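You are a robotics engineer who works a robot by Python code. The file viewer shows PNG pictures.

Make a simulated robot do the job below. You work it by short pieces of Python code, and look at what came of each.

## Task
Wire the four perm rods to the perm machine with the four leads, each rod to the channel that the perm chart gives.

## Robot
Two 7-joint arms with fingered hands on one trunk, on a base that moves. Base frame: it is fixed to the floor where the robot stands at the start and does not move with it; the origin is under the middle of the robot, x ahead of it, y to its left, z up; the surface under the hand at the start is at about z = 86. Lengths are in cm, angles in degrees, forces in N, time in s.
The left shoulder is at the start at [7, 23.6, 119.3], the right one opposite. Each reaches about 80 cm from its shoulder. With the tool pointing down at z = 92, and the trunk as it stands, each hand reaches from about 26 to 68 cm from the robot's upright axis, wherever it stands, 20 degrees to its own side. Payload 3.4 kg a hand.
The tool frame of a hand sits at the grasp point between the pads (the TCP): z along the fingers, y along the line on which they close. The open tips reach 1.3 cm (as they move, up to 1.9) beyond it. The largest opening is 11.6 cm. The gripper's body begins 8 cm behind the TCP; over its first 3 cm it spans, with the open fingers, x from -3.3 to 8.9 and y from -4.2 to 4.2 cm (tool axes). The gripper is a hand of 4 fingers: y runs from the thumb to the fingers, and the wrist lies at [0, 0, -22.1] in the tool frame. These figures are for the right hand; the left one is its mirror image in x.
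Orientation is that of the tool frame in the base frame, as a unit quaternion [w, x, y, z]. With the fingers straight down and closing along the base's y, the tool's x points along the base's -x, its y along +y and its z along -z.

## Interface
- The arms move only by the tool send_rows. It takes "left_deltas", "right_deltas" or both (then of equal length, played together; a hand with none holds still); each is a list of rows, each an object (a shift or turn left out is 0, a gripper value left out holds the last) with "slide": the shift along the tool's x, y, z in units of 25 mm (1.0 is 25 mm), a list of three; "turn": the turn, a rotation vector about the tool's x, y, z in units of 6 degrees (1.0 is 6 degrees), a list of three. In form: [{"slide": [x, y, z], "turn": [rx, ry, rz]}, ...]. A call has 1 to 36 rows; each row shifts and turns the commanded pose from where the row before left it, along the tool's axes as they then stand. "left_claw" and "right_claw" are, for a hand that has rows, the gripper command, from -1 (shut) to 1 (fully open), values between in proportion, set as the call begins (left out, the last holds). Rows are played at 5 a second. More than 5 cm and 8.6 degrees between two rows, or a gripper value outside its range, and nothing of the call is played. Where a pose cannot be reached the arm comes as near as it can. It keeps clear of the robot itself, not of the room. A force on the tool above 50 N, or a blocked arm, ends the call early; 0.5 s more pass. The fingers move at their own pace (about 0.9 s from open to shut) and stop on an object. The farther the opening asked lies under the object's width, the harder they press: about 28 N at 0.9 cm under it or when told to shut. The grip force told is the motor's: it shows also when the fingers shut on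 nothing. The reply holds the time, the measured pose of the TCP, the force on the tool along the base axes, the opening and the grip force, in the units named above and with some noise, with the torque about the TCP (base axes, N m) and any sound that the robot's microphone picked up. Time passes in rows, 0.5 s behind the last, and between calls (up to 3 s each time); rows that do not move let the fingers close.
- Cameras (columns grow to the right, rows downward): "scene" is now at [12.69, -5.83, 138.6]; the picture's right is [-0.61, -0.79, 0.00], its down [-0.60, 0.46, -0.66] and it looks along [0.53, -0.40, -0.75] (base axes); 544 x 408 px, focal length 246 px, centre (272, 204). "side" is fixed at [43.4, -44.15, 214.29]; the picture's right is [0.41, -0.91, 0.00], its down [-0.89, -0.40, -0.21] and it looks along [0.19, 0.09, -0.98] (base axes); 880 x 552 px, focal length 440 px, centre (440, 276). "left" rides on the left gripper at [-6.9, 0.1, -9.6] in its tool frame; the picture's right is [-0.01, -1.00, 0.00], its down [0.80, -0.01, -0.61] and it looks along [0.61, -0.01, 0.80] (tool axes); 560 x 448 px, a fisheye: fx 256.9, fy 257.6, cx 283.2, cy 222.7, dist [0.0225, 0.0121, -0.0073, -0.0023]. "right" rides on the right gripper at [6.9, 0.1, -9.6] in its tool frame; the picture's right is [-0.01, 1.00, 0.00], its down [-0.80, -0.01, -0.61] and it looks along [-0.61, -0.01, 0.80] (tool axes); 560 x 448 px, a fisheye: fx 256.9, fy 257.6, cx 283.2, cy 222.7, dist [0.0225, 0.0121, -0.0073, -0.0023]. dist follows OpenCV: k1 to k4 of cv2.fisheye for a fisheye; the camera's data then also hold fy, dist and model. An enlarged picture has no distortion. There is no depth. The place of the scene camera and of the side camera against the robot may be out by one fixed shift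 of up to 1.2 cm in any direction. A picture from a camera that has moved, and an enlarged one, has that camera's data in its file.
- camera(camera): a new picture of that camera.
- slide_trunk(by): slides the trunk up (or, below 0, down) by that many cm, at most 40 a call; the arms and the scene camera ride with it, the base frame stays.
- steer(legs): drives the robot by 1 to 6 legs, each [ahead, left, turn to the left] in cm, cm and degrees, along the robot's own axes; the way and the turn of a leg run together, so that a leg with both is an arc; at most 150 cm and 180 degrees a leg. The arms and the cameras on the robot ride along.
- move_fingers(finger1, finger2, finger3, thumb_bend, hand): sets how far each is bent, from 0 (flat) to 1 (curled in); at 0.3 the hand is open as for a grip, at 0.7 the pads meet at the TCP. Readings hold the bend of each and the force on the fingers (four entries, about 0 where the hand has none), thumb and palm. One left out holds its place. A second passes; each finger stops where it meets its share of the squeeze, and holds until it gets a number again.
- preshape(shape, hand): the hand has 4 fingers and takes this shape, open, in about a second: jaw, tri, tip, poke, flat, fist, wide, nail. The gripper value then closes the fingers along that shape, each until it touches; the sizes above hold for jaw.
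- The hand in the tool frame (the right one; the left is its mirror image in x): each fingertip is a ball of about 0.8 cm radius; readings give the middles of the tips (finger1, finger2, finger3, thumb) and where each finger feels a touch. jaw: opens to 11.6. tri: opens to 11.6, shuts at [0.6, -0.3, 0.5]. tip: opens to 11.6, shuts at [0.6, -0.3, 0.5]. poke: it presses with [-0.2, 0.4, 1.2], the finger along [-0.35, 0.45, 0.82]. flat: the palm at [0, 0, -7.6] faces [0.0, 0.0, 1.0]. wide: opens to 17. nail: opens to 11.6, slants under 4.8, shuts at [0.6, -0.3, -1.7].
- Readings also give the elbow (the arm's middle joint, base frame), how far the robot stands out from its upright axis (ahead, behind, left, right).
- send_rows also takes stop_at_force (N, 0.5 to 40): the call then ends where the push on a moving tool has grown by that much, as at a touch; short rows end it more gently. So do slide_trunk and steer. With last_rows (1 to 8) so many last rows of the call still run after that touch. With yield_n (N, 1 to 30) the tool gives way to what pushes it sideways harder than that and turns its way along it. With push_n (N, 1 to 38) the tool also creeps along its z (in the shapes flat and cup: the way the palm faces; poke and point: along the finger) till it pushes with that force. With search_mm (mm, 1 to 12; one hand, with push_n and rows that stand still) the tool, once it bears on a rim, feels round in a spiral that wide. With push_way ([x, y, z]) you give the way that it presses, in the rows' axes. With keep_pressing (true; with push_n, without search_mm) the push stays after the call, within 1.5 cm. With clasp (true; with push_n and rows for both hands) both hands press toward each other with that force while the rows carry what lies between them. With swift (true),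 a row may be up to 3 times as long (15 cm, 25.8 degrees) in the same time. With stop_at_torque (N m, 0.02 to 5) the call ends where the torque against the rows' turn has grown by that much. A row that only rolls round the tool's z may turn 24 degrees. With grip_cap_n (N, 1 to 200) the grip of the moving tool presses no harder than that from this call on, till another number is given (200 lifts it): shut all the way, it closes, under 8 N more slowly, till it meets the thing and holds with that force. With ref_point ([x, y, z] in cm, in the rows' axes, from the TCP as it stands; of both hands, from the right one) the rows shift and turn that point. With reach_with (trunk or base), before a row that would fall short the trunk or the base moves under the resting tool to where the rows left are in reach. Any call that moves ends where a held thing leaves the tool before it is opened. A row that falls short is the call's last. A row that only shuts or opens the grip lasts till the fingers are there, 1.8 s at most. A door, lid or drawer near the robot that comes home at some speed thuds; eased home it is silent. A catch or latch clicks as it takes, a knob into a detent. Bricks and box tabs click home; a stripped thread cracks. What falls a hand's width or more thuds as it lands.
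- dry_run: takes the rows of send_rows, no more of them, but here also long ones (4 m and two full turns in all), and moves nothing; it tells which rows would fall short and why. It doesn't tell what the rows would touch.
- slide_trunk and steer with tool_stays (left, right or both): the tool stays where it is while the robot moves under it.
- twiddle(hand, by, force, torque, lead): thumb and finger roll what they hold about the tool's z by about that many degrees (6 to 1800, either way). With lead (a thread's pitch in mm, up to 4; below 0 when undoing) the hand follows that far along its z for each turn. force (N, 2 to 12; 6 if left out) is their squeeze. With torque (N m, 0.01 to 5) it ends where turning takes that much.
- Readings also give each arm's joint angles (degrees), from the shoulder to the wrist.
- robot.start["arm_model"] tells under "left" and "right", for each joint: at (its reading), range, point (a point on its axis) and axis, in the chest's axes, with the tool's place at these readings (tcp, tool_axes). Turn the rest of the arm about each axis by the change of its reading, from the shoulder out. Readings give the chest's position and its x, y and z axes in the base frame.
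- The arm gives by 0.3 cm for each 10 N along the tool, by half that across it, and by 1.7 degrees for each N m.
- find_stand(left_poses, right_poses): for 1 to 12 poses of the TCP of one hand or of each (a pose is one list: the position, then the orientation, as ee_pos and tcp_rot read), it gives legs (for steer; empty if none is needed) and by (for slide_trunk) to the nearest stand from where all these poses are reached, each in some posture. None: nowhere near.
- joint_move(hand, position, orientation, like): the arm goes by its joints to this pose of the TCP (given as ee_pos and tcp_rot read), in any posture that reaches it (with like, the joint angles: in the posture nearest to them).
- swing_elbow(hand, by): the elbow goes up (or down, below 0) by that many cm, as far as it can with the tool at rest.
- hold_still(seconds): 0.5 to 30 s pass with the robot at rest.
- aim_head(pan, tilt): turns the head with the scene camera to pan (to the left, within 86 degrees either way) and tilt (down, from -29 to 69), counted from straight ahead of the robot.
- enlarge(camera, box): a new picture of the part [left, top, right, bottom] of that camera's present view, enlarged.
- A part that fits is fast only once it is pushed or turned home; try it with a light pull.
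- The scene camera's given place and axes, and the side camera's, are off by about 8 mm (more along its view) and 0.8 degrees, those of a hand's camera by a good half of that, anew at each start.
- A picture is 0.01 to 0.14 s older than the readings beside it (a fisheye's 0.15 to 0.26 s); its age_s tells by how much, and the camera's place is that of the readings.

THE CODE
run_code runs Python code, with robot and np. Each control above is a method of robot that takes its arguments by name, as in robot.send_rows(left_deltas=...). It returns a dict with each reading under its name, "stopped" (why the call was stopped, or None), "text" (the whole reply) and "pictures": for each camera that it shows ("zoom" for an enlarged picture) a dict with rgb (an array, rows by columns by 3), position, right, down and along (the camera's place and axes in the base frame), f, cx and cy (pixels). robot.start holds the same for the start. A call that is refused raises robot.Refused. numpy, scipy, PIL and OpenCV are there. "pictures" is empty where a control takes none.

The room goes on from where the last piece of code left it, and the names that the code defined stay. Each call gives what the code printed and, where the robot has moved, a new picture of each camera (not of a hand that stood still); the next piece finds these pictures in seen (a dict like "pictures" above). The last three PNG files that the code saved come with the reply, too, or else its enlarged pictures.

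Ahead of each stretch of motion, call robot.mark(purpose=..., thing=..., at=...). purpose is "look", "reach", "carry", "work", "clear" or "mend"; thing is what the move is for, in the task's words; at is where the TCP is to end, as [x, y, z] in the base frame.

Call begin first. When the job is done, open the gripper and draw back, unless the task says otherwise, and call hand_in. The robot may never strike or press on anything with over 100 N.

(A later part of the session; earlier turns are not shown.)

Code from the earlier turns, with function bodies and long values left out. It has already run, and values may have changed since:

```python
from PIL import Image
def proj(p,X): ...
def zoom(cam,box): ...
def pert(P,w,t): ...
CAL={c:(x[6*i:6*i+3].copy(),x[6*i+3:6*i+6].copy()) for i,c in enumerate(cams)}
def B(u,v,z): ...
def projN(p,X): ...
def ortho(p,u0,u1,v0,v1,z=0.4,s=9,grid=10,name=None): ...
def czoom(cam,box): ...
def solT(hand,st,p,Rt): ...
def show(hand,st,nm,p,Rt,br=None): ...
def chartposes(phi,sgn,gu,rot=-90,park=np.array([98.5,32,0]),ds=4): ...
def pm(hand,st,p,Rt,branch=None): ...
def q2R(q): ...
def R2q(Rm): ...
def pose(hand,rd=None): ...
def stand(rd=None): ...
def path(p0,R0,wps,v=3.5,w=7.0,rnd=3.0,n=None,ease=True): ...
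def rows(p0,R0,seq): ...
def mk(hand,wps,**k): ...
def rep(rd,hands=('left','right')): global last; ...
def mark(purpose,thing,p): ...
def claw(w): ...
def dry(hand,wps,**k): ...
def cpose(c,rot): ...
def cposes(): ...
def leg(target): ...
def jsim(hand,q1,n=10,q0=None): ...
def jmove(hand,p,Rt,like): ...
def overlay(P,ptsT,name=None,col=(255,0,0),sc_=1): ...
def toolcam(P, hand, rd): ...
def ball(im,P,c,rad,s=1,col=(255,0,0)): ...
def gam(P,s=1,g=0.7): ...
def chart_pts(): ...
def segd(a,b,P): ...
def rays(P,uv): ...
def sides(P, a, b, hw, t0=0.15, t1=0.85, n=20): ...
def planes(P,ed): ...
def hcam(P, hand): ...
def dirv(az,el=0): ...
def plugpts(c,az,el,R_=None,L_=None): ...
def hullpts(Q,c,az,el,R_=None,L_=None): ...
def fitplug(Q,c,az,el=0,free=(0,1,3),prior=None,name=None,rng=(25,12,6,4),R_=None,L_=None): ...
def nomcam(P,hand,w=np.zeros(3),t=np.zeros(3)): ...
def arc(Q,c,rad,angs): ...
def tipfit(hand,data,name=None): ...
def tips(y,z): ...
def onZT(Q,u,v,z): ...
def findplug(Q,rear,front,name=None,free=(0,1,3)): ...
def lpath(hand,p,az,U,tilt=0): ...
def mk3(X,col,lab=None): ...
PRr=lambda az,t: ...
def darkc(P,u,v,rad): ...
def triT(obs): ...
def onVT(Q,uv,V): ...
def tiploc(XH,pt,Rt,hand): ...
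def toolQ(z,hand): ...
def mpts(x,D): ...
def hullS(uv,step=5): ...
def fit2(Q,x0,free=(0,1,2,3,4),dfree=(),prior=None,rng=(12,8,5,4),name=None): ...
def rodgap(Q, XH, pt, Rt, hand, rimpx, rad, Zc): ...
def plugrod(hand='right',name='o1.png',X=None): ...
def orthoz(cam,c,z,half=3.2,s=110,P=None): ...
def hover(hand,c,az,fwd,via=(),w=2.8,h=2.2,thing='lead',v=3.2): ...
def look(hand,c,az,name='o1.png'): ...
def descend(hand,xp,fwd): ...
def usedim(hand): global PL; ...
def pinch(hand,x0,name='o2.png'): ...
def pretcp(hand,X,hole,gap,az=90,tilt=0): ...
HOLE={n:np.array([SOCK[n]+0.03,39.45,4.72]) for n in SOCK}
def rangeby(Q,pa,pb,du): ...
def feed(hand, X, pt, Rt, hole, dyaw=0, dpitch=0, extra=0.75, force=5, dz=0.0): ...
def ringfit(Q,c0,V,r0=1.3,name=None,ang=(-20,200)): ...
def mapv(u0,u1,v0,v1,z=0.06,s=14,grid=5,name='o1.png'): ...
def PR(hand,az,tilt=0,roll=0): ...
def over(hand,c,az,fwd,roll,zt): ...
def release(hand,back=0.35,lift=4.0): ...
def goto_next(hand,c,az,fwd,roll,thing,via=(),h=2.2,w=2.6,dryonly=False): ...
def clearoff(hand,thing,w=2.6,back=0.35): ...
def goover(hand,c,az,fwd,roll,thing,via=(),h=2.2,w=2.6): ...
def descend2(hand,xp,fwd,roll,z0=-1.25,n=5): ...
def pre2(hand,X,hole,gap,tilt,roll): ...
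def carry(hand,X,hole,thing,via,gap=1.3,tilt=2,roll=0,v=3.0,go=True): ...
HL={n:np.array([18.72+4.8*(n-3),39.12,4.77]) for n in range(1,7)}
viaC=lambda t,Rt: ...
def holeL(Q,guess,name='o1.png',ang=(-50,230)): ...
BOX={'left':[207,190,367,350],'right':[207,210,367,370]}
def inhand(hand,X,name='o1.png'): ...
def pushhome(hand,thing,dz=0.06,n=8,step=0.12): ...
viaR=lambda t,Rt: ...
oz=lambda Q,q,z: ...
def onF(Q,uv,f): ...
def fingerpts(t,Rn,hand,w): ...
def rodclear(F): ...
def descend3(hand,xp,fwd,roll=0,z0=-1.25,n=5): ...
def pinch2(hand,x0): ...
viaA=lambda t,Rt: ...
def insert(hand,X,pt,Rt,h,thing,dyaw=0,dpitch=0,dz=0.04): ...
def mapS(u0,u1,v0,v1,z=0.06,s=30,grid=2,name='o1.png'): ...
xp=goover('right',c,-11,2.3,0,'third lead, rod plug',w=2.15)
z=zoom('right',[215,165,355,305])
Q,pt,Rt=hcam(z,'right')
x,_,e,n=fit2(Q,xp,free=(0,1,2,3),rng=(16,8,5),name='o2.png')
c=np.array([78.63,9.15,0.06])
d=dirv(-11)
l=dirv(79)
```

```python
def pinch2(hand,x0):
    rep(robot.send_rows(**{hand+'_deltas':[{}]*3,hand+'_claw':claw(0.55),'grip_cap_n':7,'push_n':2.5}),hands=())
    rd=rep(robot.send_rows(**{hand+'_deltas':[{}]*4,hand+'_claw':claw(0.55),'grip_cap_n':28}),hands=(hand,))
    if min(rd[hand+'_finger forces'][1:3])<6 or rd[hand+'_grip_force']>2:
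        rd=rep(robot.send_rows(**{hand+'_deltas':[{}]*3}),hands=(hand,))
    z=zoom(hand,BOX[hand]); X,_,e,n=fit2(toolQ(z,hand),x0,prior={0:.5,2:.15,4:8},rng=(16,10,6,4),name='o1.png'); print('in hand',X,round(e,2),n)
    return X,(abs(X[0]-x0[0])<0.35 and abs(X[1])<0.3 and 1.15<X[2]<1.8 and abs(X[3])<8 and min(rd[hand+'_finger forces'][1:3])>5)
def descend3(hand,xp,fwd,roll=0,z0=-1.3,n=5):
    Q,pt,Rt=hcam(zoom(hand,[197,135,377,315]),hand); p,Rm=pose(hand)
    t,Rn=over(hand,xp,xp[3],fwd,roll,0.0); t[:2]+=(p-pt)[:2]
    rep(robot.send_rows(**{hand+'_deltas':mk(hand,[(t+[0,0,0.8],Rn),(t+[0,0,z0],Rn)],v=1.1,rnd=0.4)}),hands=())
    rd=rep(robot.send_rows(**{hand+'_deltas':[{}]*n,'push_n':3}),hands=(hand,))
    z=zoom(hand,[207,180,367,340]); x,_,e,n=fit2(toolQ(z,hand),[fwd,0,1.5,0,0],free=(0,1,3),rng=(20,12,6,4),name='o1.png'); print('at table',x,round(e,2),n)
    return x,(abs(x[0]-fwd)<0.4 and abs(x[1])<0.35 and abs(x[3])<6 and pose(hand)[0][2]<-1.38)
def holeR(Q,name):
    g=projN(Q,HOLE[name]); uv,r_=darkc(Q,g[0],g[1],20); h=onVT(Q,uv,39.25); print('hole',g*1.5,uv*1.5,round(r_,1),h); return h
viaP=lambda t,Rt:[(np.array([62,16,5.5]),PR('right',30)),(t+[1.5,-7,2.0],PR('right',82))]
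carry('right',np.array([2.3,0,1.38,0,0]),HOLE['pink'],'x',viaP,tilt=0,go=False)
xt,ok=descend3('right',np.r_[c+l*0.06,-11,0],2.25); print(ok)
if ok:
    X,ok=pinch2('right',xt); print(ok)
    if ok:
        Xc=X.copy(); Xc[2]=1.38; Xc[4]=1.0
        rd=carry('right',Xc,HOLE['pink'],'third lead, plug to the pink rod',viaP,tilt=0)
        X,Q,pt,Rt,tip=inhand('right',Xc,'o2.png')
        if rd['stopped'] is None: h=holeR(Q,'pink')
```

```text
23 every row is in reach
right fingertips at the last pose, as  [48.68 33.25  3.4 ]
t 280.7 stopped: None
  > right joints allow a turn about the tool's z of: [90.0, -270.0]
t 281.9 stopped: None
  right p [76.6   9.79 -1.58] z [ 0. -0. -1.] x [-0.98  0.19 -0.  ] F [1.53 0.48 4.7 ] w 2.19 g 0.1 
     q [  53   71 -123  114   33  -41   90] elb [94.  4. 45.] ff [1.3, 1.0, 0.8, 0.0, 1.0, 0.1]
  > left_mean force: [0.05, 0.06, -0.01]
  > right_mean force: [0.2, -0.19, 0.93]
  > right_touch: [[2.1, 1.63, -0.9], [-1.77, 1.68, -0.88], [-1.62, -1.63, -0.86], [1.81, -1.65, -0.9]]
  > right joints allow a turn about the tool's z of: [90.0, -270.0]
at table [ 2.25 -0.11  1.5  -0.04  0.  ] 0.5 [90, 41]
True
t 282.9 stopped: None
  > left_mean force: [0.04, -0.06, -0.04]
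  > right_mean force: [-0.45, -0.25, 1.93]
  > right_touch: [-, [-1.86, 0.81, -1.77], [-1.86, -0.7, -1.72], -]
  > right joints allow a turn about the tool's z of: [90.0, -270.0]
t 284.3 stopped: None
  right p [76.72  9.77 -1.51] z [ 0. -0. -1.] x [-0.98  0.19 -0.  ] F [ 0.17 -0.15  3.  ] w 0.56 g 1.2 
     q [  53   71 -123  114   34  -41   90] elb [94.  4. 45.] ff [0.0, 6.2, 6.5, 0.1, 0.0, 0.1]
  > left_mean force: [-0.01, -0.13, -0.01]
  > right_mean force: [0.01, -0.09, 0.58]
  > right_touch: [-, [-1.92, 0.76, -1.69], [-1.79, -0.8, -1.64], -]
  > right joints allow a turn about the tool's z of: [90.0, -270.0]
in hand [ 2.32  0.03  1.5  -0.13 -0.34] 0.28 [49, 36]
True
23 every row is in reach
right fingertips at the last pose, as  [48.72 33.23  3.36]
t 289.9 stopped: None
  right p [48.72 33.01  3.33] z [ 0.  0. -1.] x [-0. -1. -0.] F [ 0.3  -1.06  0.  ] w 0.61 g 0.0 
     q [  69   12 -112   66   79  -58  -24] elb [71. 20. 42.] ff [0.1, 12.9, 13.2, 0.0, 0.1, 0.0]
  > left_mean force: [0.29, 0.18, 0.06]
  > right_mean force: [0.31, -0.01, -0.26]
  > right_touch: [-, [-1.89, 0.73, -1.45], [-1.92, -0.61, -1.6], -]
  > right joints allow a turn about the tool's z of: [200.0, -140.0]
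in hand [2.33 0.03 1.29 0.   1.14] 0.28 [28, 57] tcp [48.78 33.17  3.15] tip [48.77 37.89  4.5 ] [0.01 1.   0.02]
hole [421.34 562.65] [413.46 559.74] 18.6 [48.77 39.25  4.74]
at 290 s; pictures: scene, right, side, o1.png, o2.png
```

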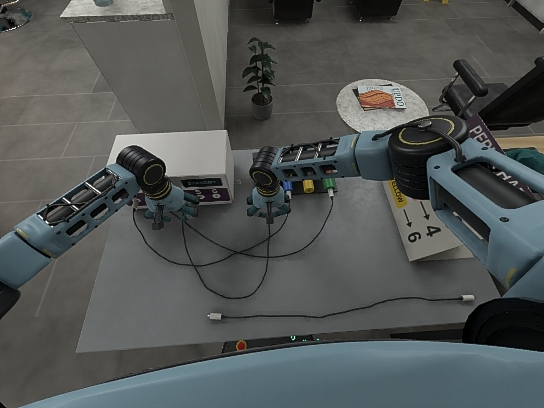

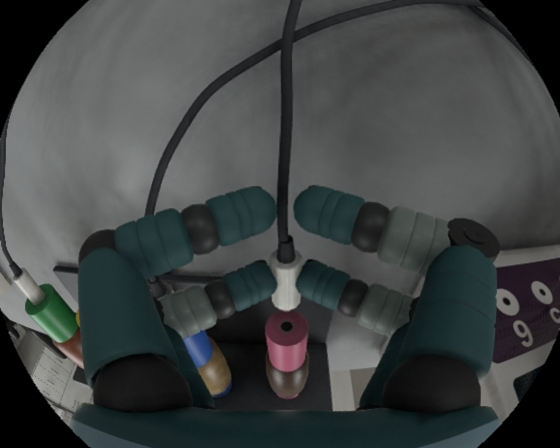

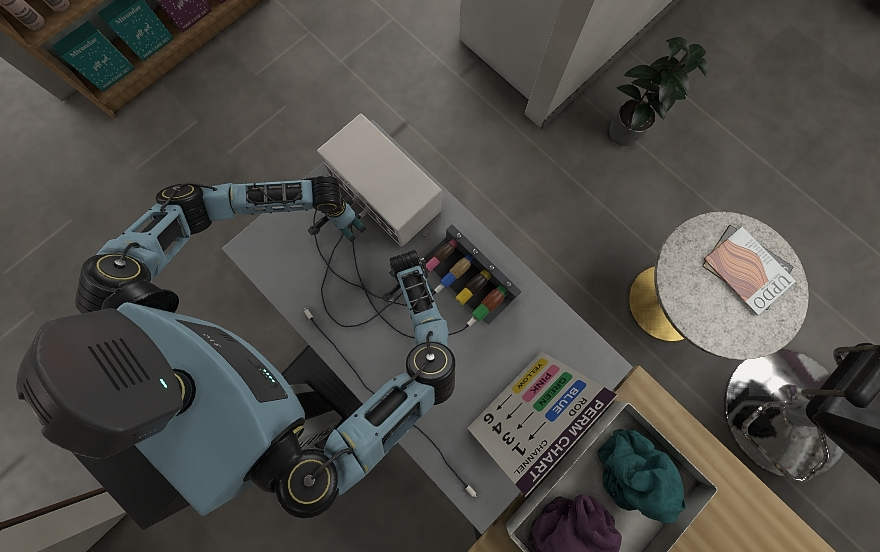

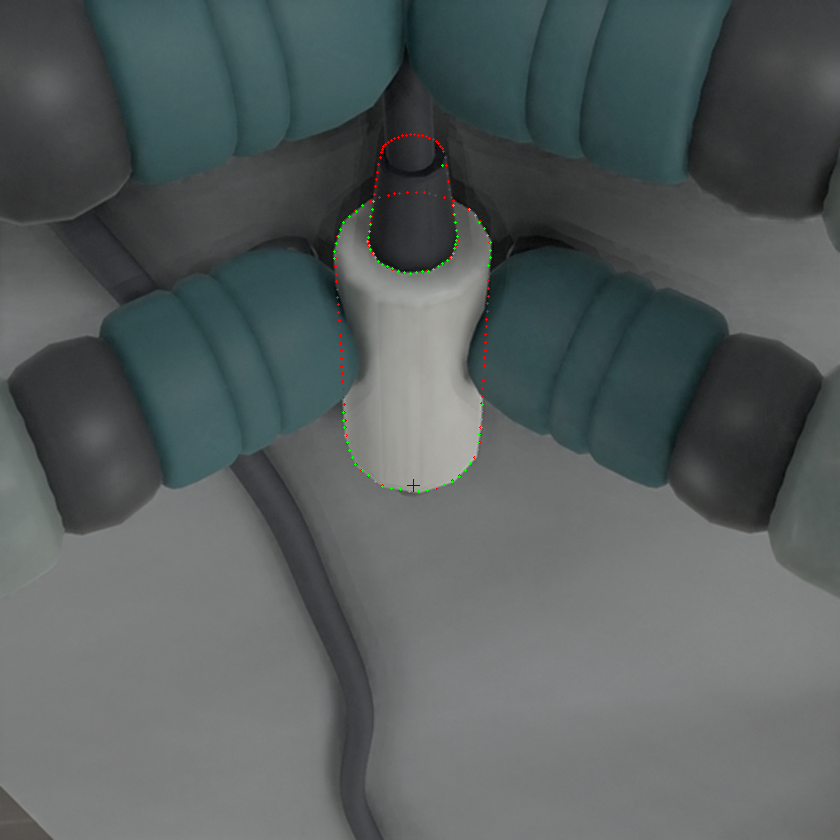

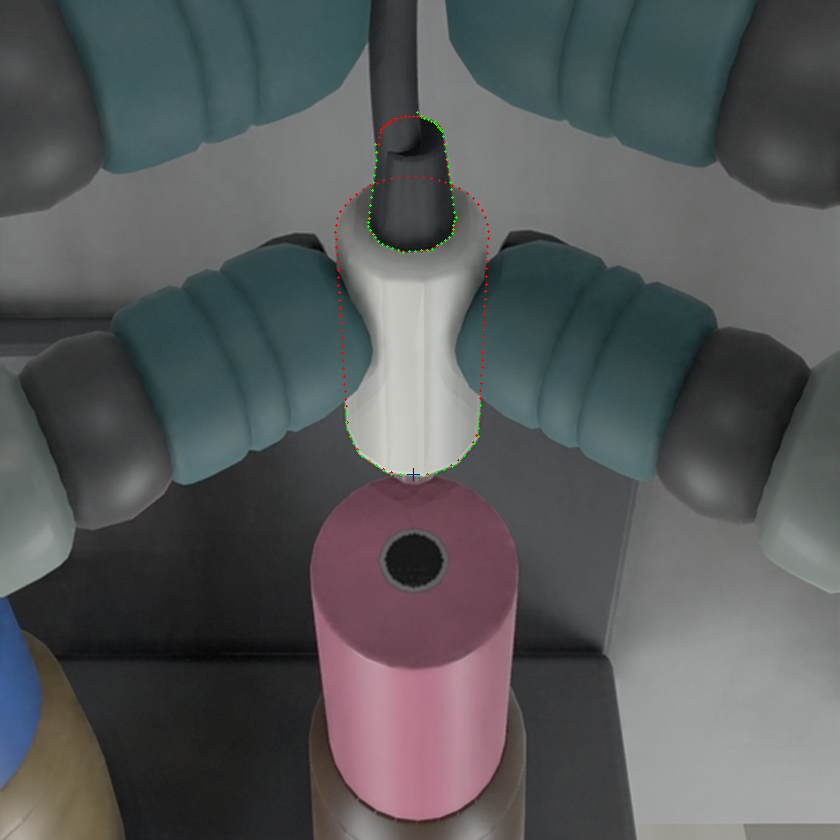

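```python
X,Q,pt,Rt,tip=insert('right',X,pt,Rt,np.array([48.77,39.22,4.76]),'third lead, plug into the pink rod',dyaw=0.2,dpitch=-0.3,dz=0.04)
```

```text
shift [0.   1.33 0.3 ]
t 292.8 stopped: stopped in row 10 (right hand): the force on the tool changed by as much as was asked; the commanded pose now lies on the row's line, as far along as the tool got
  right p [48.68 35.03  3.65] z [ 0. -0. -1.] x [ 0.01 -1.    0.  ] F [ 0.6   0.12 -0.6 ] w 0.61 g 0.2 
     q [  69   10 -112   61   83  -58  -29] elb [70. 20. 42.] ff [0.0, 15.0, 15.8, 0.1, 0.0, 0.0]
  > right_touch: [-, [-1.91, 0.55, -1.64], [-1.91, -0.49, -1.61], -]
  > right joints allow a turn about the tool's z of: [200.0, -140.0]
  > stopped in row 10 (right hand): the force on the tool changed by as much as was asked; the commanded pose now lies on the row's line, as far along as the tool got
in hand [ 2.32  0.01  1.26 -0.81 -0.92] 0.32 [39, 58] tcp [48.73 34.96  3.53] tip [48.74 39.67  4.76] [ 0.01  1.   -0.01]
depth [-0.03  0.45 -0.  ]
t 294.9 stopped: None
  right p [48.71 35.58  3.63] z [ 0. -0. -1.] x [ 0.01 -1.    0.  ] F [ 0.13 -8.1   0.  ] w 0.6 g 0.0 
     q [  69    9 -112   57   84  -58  -31] elb [69. 20. 43.] ff [0.0, 16.6, 16.4, 0.0, 0.1, 0.1]
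  > left_mean force: [0.38, -0.3, -0.15]
  > right_mean force: [-8.67, 3.1, -0.15]
  > right_touch: [-, [-1.8, 0.58, -1.6], [-1.86, -0.64, -1.63], -]
  > right joints allow a turn about the tool's z of: [210.0, -140.0]
  > heard: snap
in hand [ 2.25  0.    1.14 -0.75 -4.92] 0.56 [39, 56] tcp [48.57 35.63  3.59] tip [48.58 40.27  4.52] [ 0.01  1.   -0.09]
depth [-0.19  1.05 -0.24]
at 295 s; pictures: scene, right, side, o1.png, o2.png
```

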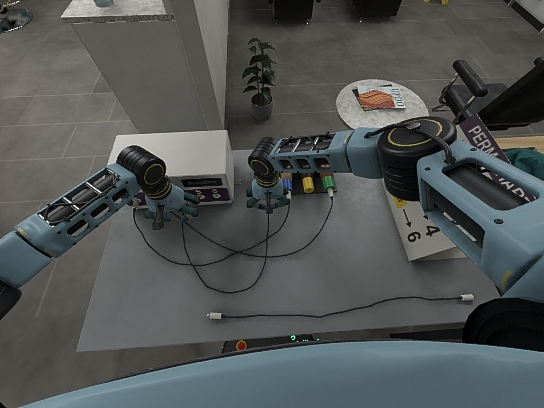

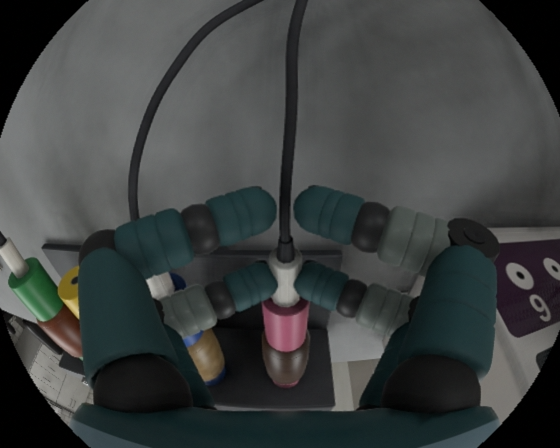

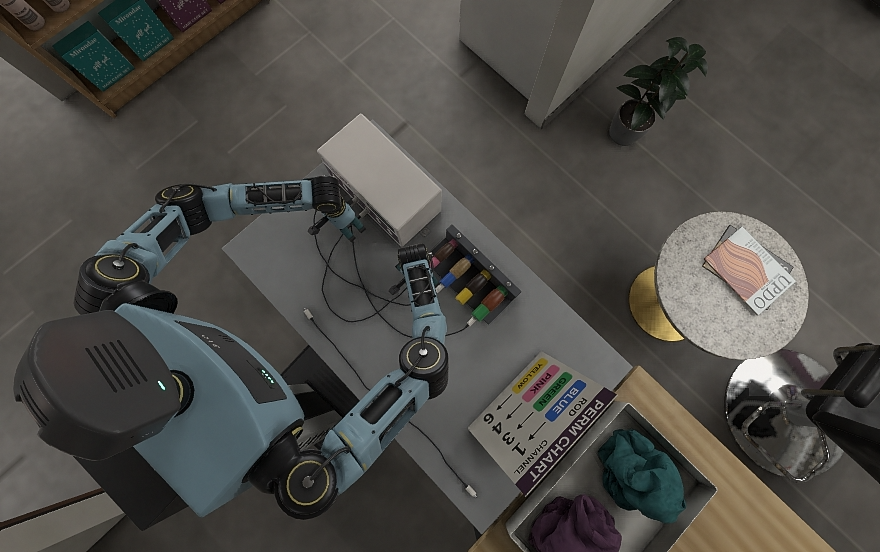

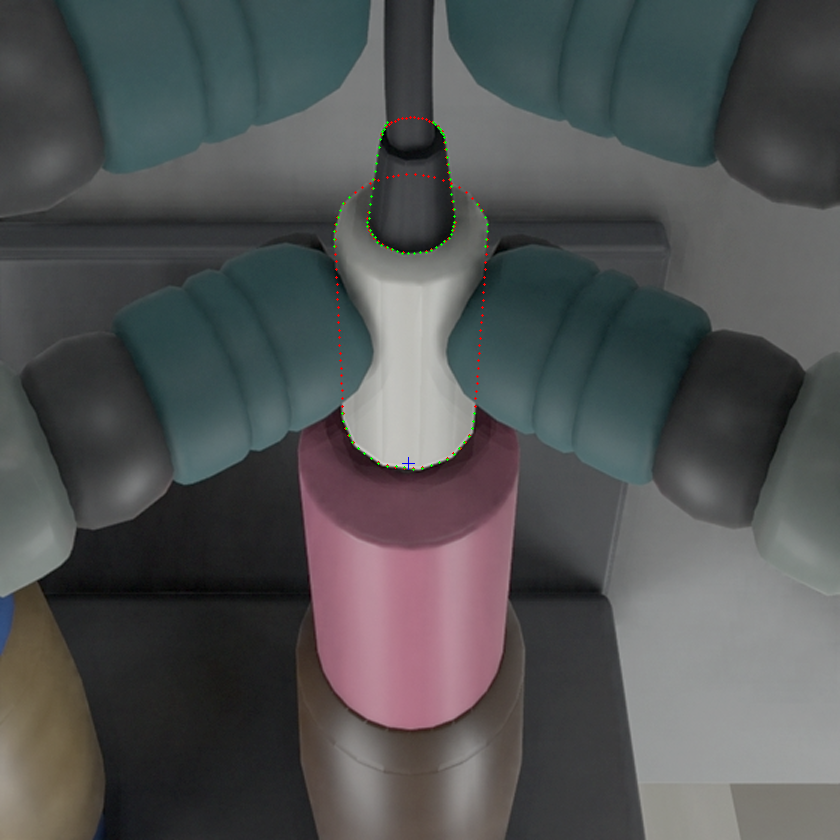

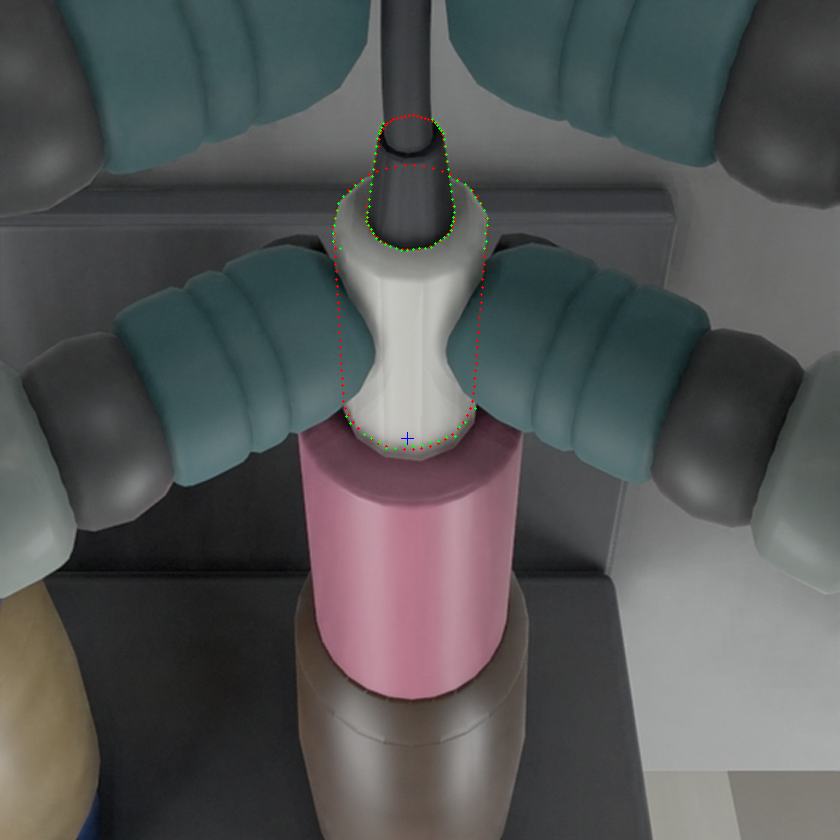

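```python
clearoff('right','third lead, plug in the pink rod')
c=np.array([33.7,5.85]); t,Rn=over('left',c,180,2.35,0,2.2)
wl=[(np.array([27,21,8.5]),PR('left',120)),(t+[0,0,3.2],Rn),(t,Rn)]; wr=[(np.array([72,17,10.]),PR('right',25))]
rl=mk('left',wl,v=3.2,rnd=2.5); rr=mk('right',wr,n=len(rl))
d=robot.dry_run(left_deltas=rl,right_deltas=rr); print(len(rl),d['text'][:200])
if 'every row is in reach' in d['text']:
    mark('reach','fourth lead, machine plug',t+[0,0,-3.7])
    rep(robot.send_rows(left_deltas=rl+[{},{}],right_deltas=rr+[{},{}],left_claw=claw(2.6)))
    usedim('left'); xp=look('left',c,180)
    z=zoom('left',[225,165,345,285]); Q,pt,Rt=hcam(z,'left')
    x,_,e,n=fit2(Q,xp,free=(0,1,2,3),rng=(16,8,5)); print(x,e,n,pt)
    Image.fromarray(orthoz('side',(52,37.3),4.85,half=5,s=80)).save('o3.png')
```

```text
t 296.7 stopped: None
  > right joints allow a turn about the tool's z of: [190.0, -150.0]
16 every row is in reach
left fingertips at the last pose, as now bent (base frame): [[42.7, -8.2, 90.4], [44.1, -4.7, 90.4], [40.2, -3.1, 90.5], [38.8, -6.7, 90.4]]
right fingertips at the last pose, as
t 301.3 stopped: None
  left p [36.06  5.97  2.15] z [-0.  0. -1.] x [-1.  0.  0.] F [-0.21 -0.29 -0.3 ] w 2.6 g 0.0 
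     q [ -6  31 -58 117  10 -88  58] elb [ 11. -10.  28.] ff [0.0, 0.0, 0.0, 0.0, 0.0, 0.1]
  right p [71.94 17.    9.87] z [ 0.  0. -1.] x [-0.91 -0.42  0.  ] F [ 0.29 -0.75  0.1 ] w 2.55 g 0.1 
     q [  72   74 -118  128   55  -59   44] elb [95.  5. 49.] ff [0.0, 0.0, 0.0, 0.1, 0.0, 0.0]
  > left_mean force: [0.27, -0.14, -0.21]
  > right_mean force: [0.09, 0.15, -0.05]
  > left joints allow a turn about the tool's z of: [300.0, -150.0]
  > right joints allow a turn about the tool's z of: [130.0, -220.0]
plug [ 33.56   5.72   0.06 172.57   0.  ] 0.5 [78, 46] tcp(pic) [36.14  5.73  1.97]
[ 33.44   5.71  -0.09 172.64   0.  ] 0.25344488792585707 [100, 52] [36.14  5.73  1.97]
at 301 s; pictures: scene, right, left, side, o1.png, o3.png
```

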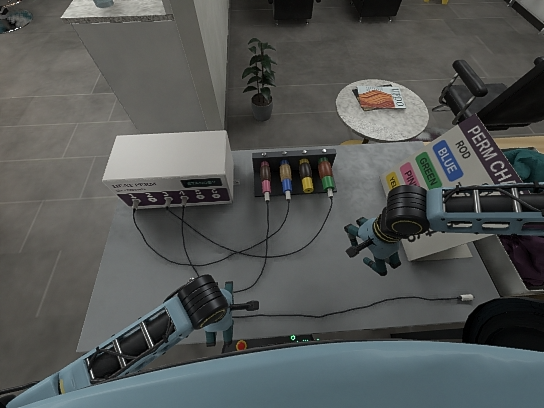

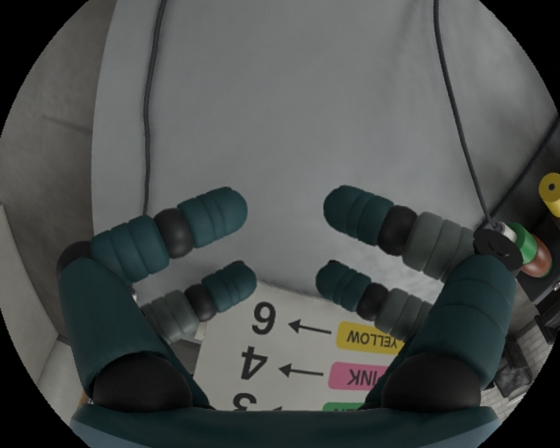

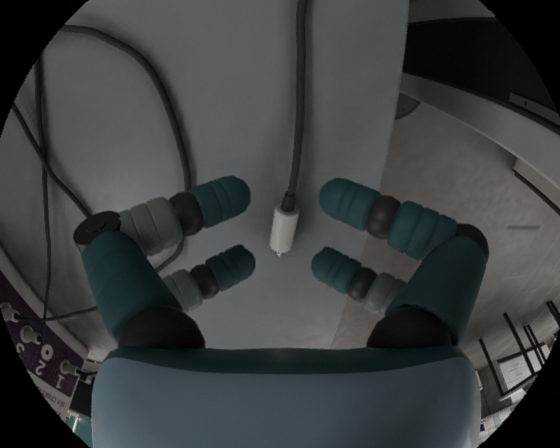

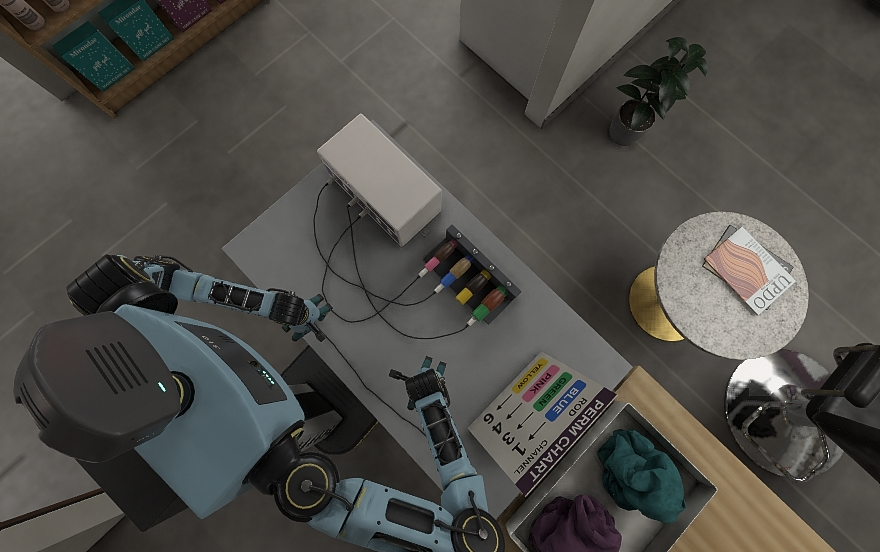

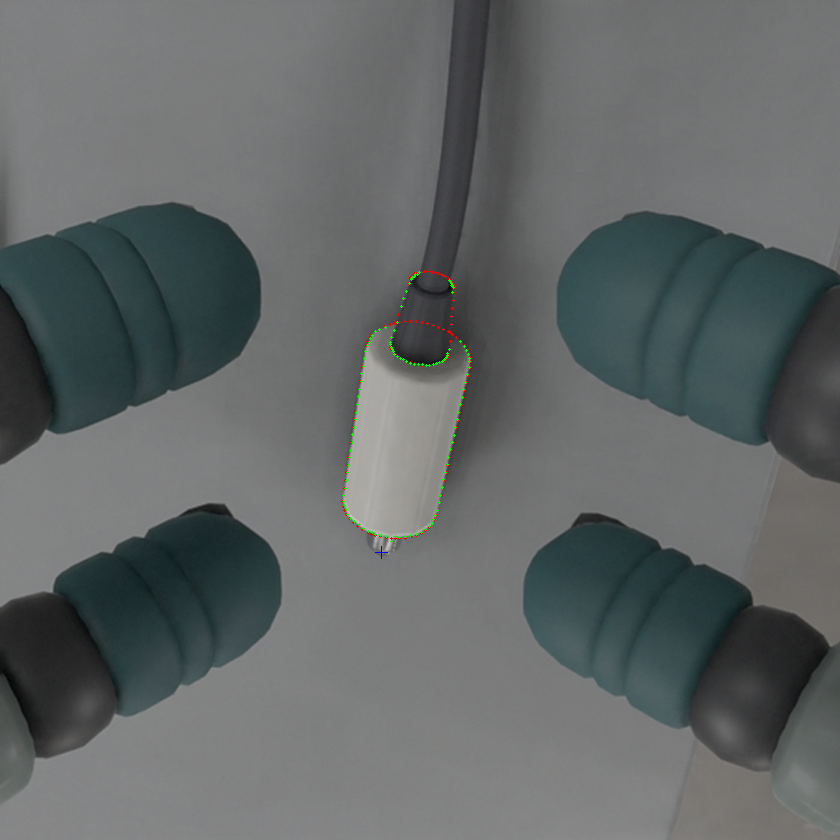

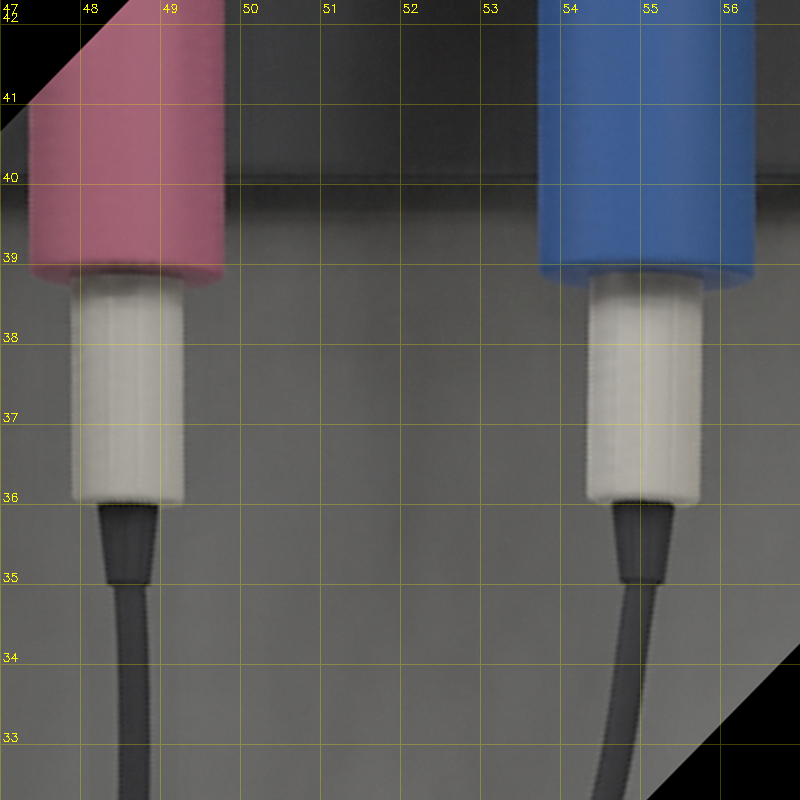

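```python
viaB=lambda t,Rt:[(np.array([35,10,9.5]),PR('left',160)),(np.array([33.3,22,9.5]),PR('left',115)),(t+[0,-6,2.5],Rt)]
carry('left',np.array([2.4,0,1.3,0,0]),HL[6],'x',viaB,tilt=1.5,go=False)
xt,ok=descend3('left',np.array([33.48,5.71,0.06,172.8,0]),2.42); print(ok)
if ok:
    X,ok=pinch2('left',xt); print(ok)
    if ok:
        Xc=X.copy(); Xc[2]=1.3; Xc[4]=1.0
        rd=carry('left',Xc,HL[6],'fourth lead, plug to channel 6',viaB,tilt=1.5)
        X,Q,pt,Rt,tip=inhand('left',Xc,'o2.png')
        if rd['stopped'] is None: c,h=holeL(Q,HL[6],name='o3.png')
```

```text
22 every row is in reach
left fingertips at the last pose, as n [33.12 33.09  3.35]
t 302.9 stopped: None
  > left joints allow a turn about the tool's z of: [290.0, -160.0]
t 304.3 stopped: None
  left p [35.7   5.55 -1.5 ] z [ 0. -0. -1.] x [-0.99  0.12 -0.  ] F [1.35 0.95 3.5 ] w 2.62 g 0.0 
     q [ -4  32 -62 110  11 -81  53] elb [ 11. -10.  28.] ff [0.8, 1.7, 0.0, 0.1, 0.4, 0.0]
  > left_mean force: [0.11, 0.09, 2.24]
  > left_touch: [[-1.75, 1.91, -0.82], [1.86, 1.96, -0.83], -, [-1.78, -1.92, -0.8]]
  > right_mean force: [-0.06, 0.19, -0.01]
  > left joints allow a turn about the tool's z of: [290.0, -160.0]
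at table [ 2.33 -0.12  1.5  -0.6   0.  ] 0.27 [85, 35]
True
t 305.4 stopped: stopped in row 3 (left hand): the held thing left the tool; the commanded pose is now the measured one
  > left_mean force: [0.31, 0.21, 0.61]
  > left_touch: [-, [1.88, 0.68, -1.74], [1.96, -0.66, -1.71], -]
  > right_mean force: [-0.07, -0.14, -0.04]
  > left joints allow a turn about the tool's z of: [290.0, -160.0]
  > stopped in row 3 (left hand): the held thing left the tool; the commanded pose is now the measured one
t 306.9 stopped: None
  left p [35.77  5.6  -1.59] z [ 0. -0. -1.] x [-0.99  0.12 -0.  ] F [-0.27  0.43  5.2 ] w 0.57 g 0.1 
     q [ -4  31 -62 110  11 -81  53] elb [ 11. -10.  28.] ff [0.0, 5.6, 5.7, 0.0, 0.0, 0.0]
  > left_mean force: [-0.03, 0.09, 1.99]
  > left_touch: [-, [1.89, 0.69, -1.43], [1.7, -0.65, -1.48], -]
  > right_mean force: [0.08, 0.0, 0.04]
  > left joints allow a turn about the tool's z of: [290.0, -160.0]
t 308.2 stopped: None
  left p [35.61  5.52 -1.33] z [-0. -0. -1.] x [-0.99  0.12  0.  ] F [-0.12  0.6   6.  ] w 0.52 g 0.0 
     q [ -4  31 -62 110  11 -81  53] elb [ 11. -10.  28.] ff [0.0, 8.5, 8.4, 0.0, 0.1, 0.0]
  > left_mean force: [0.04, 0.34, 5.78]
  > left_touch: [-, [1.79, 0.68, -1.43], [1.85, -0.7, -1.56], -]
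  > right_mean force: [0.22, 0.29, -0.21]
  > left joints allow a turn about the tool's z of: [290.0, -160.0]
in hand [ 2.31  0.01  1.35 -0.52  0.43] 0.32 [52, 32]
True
22 every row is in reach
left fingertips at the last pose, as n [33.13 33.18  3.31]
t 312.8 stopped: None
  left p [33.06 33.17  2.95] z [ 0.01  0.03 -1.  ] x [-0.    1.    0.03] F [ 0.28  0.11 -1.  ] w 0.52 g 0.1 
     q [ 40  18 -65  69  43 -77 -49] elb [15.  9. 33.] ff [0.1, 13.0, 13.3, 0.0, 0.0, 0.0]
  > left_mean force: [0.54, -0.21, -0.41]
  > left_touch: [-, [1.94, 0.63, -1.62], [1.82, -0.52, -1.55], -]
  > right_mean force: [-0.12, -0.05, -0.2]
  > left joints allow a turn about the tool's z of: [130.0, -250.0]
in hand [2.32 0.   1.24 0.2  2.15] 0.26 [49, 58] tcp [33.15 33.03  2.8 ] tip [33.11 37.67  4.25] [-0.01  1.    0.06]
ring [33.19 39.12  4.81] 1.202 0.23 -> by size [33.19 39.34  4.68]
at 313 s; pictures: scene, left, side, o1.png, o2.png, o3.png
```

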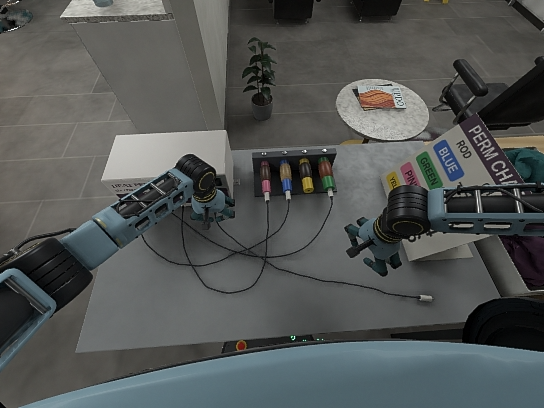

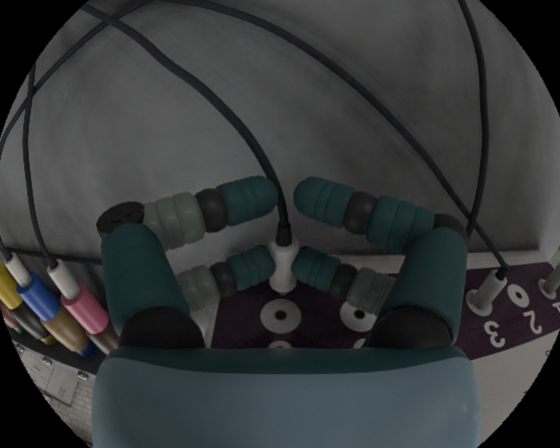

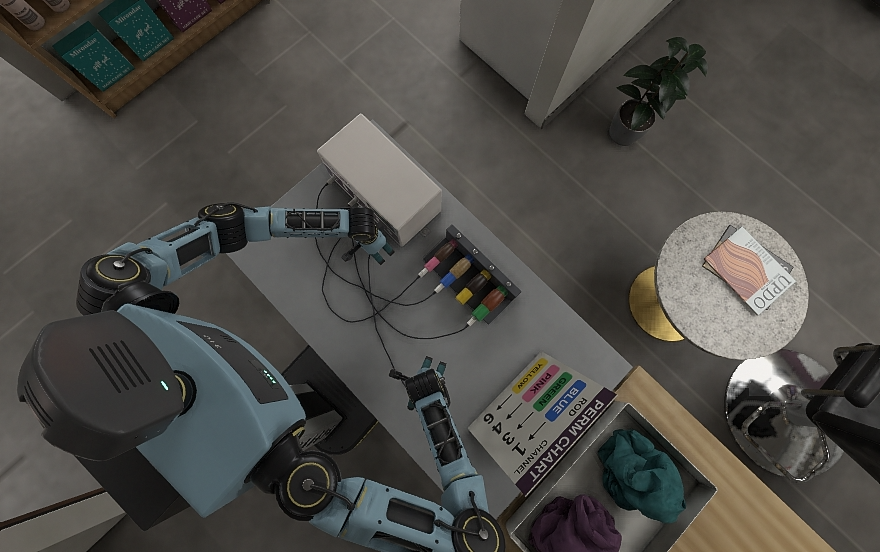

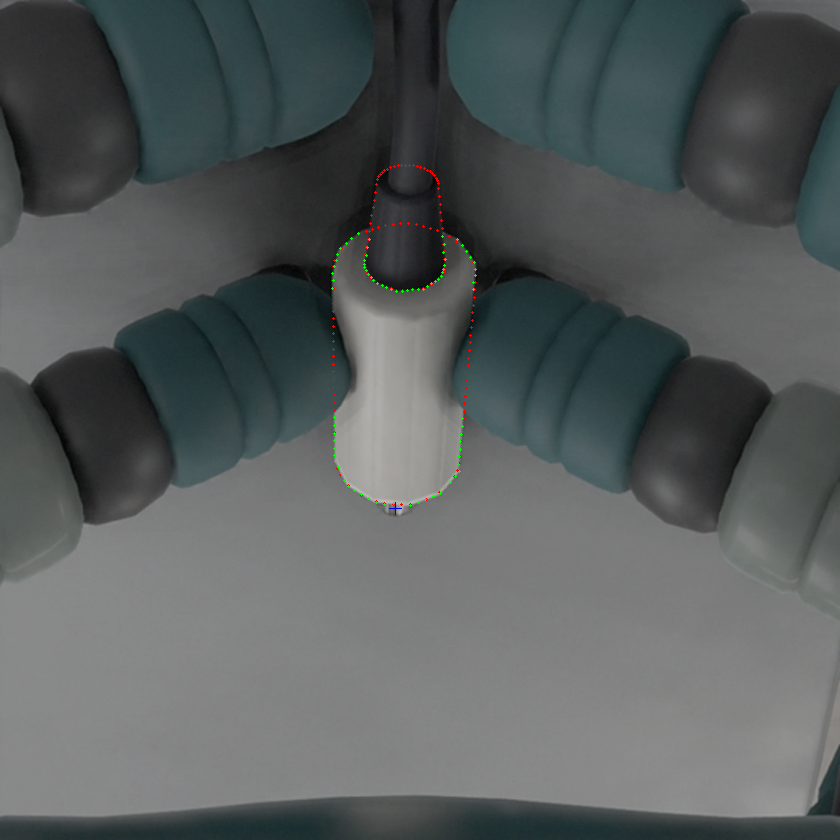

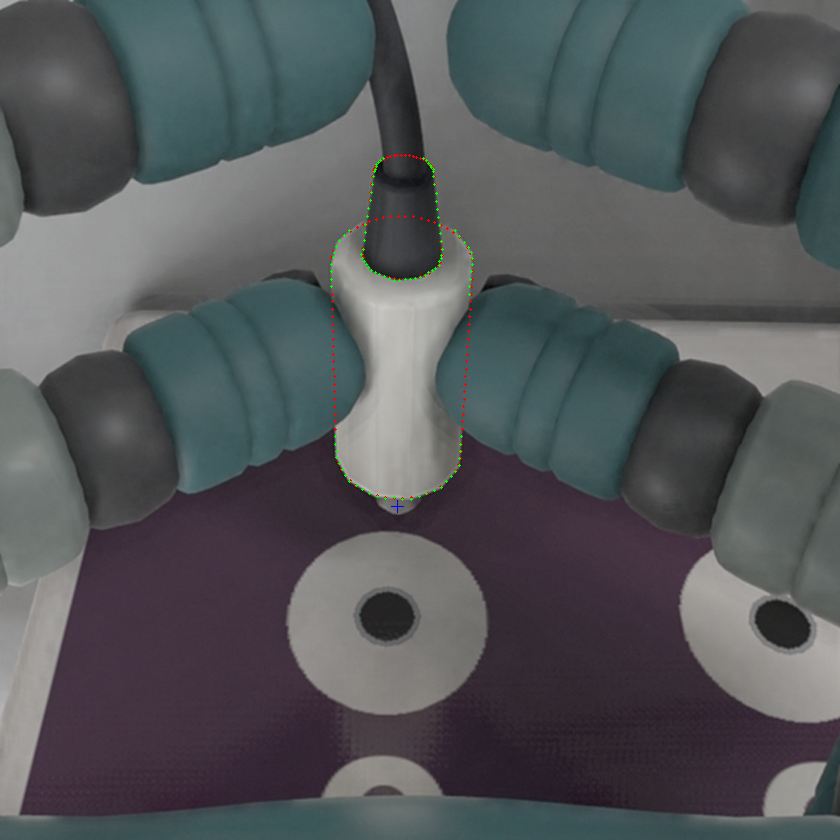

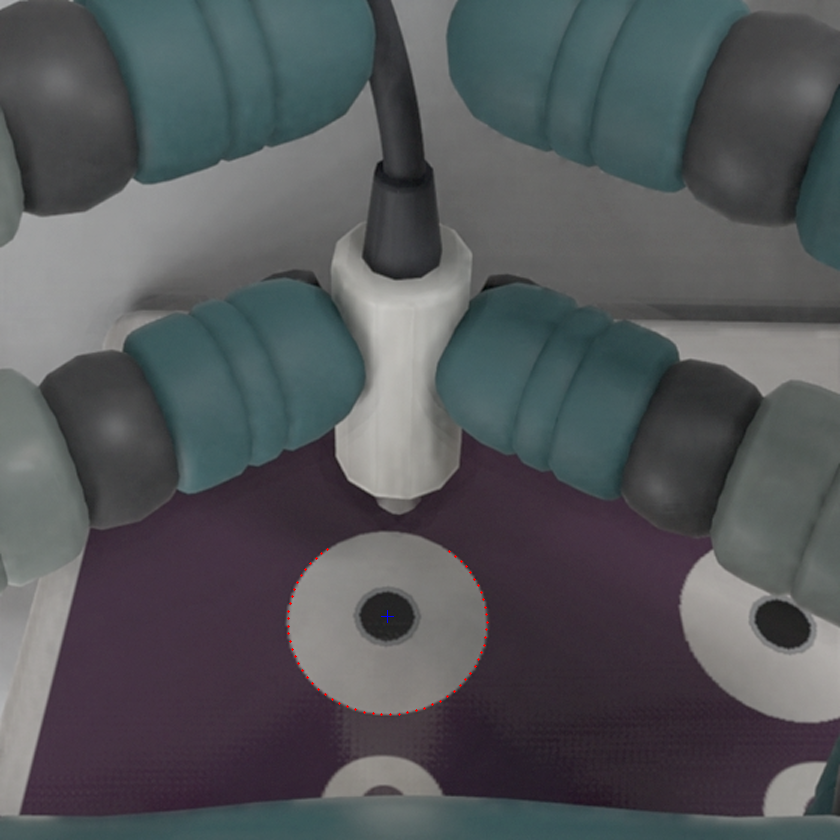

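```python
X,Q,pt,Rt,tip=insert('left',X,pt,Rt,(c+h*1.5)/2.5,'fourth lead, plug into channel 6',dyaw=-0.3,dpitch=-0.7,dz=0.02)
```

```text
shift [0.08 1.58 0.5 ]
t 315.1 stopped: None
  left p [33.32 35.64  3.61] z [ 0.01  0.02 -1.  ] x [-0.01  1.    0.02] F [0.08 0.35 0.4 ] w 0.53 g 0.1 
     q [ 44  14 -64  60  45 -77 -53] elb [17. 10. 34.] ff [0.0, 0.0, 0.1, 0.0, 0.1, 0.0]
  > left joints allow a turn about the tool's z of: [120.0, -250.0]
in hand [ 2.52  0.04  1.3  -4.71 38.38] 0.31 [14, 22] tcp [33.29 35.57  3.56] tip [33.38 39.9   6.4 ] [0.06 0.77 0.63]
depth [0.19 0.65 1.67]
at 315 s; pictures: scene, left, side, o1.png
```

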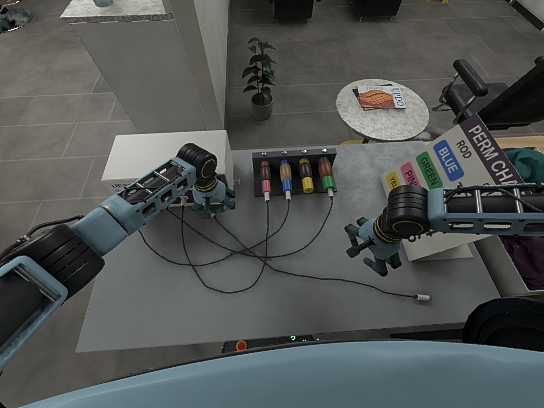

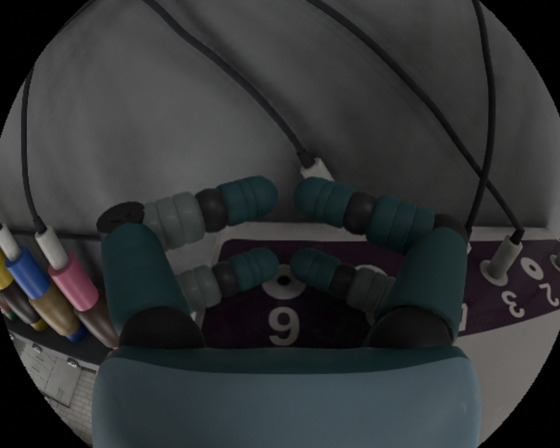

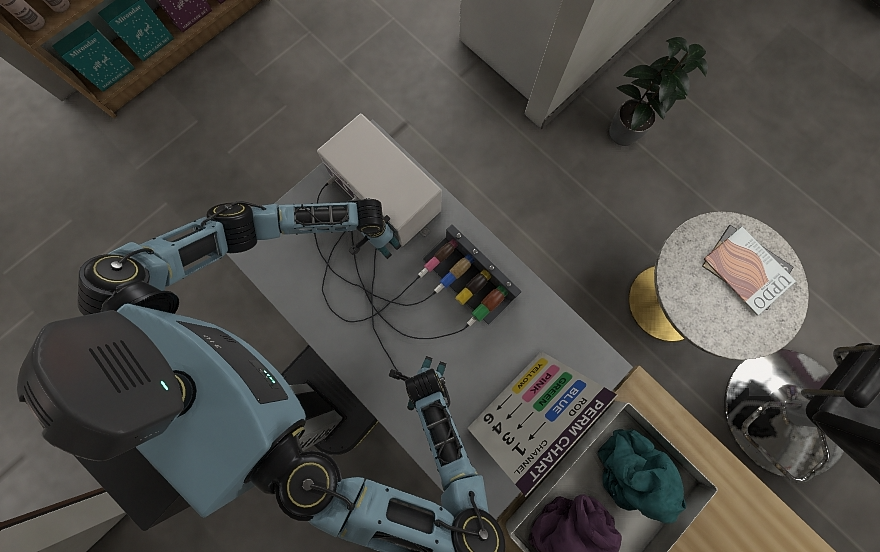

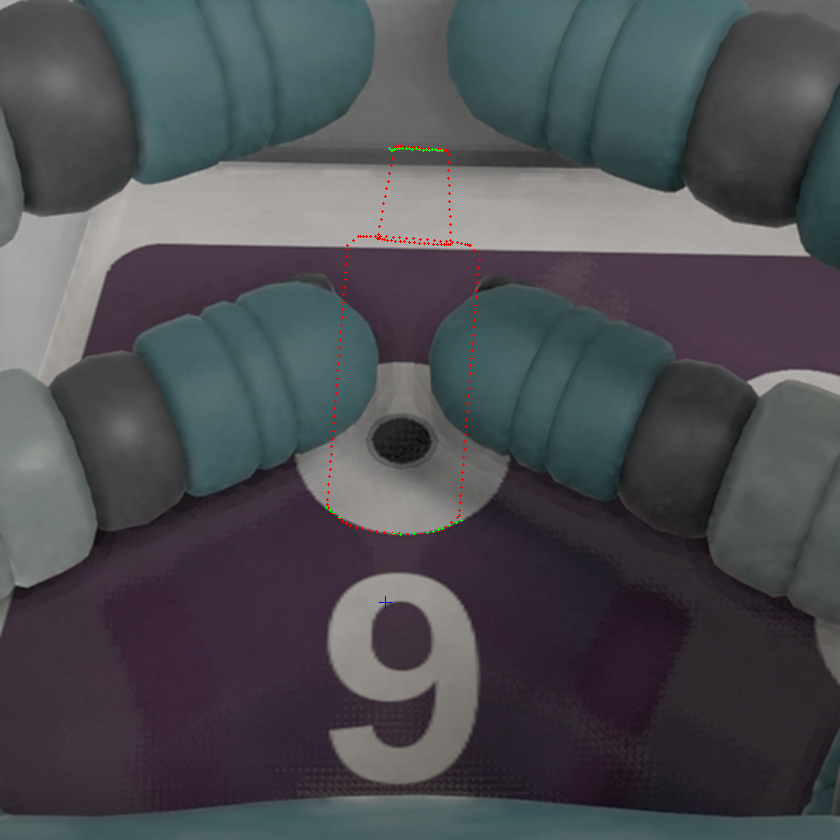

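```python
z=zoom('left',BOX['left']); Q,pt,Rt=hcam(z,'left')
uv,r_=darkc(Q,401/1.5,440/1.5,19); print('tcp',pt)
for V in (39.1,39.25): print(onVT(Q,uv,V))
x,e=ringfit(Q,onVT(Q,uv,39.15),39.15,r0=1.21,ang=(10,170)); print(x,e)
print('tip would be',tiploc(np.array([2.32,0,1.24,0.2,2.15]),pt,Rt,'left'))
z=zoom('left',[255,110,375,230]); Q2,pt2,_=hcam(z,'left'); Image.fromarray(gam(z,1.5)).save('o1.png')
P=robot.camera(camera='left')['pictures']['left']; Qf,_,_=hcam(P,'left')
for q in ((303,157),(312,167),(280,128),(230,72),(165,30)): print(q,oz(Qf,np.array(q),0.06 if q[0]>300 else -0.44))
mapS(0,108,0,44,s=10,grid=10,name='o2.png'); mapv(0,108,0,44,s=10,grid=10,name='o3.png');
```

```text
tcp [33.29 35.57  3.56]
[33.23 39.1   4.91]
[33.22 39.25  4.79]
[33.22  4.87  1.21] 0.23308072559415374
tip would be (array([33.26, 40.24,  4.96]), array([-0.01,  1.  ,  0.05]))
(303, 157) [32.26 34.25  0.06]
(312, 167) [31.7  34.87  0.06]
(280, 128) [33.6  32.73 -0.44]
(230, 72) [36.24 29.57 -0.44]
(165, 30) [39.65 26.91 -0.44]
at 315 s; pictures: o1.png, o2.png, o3.png
```

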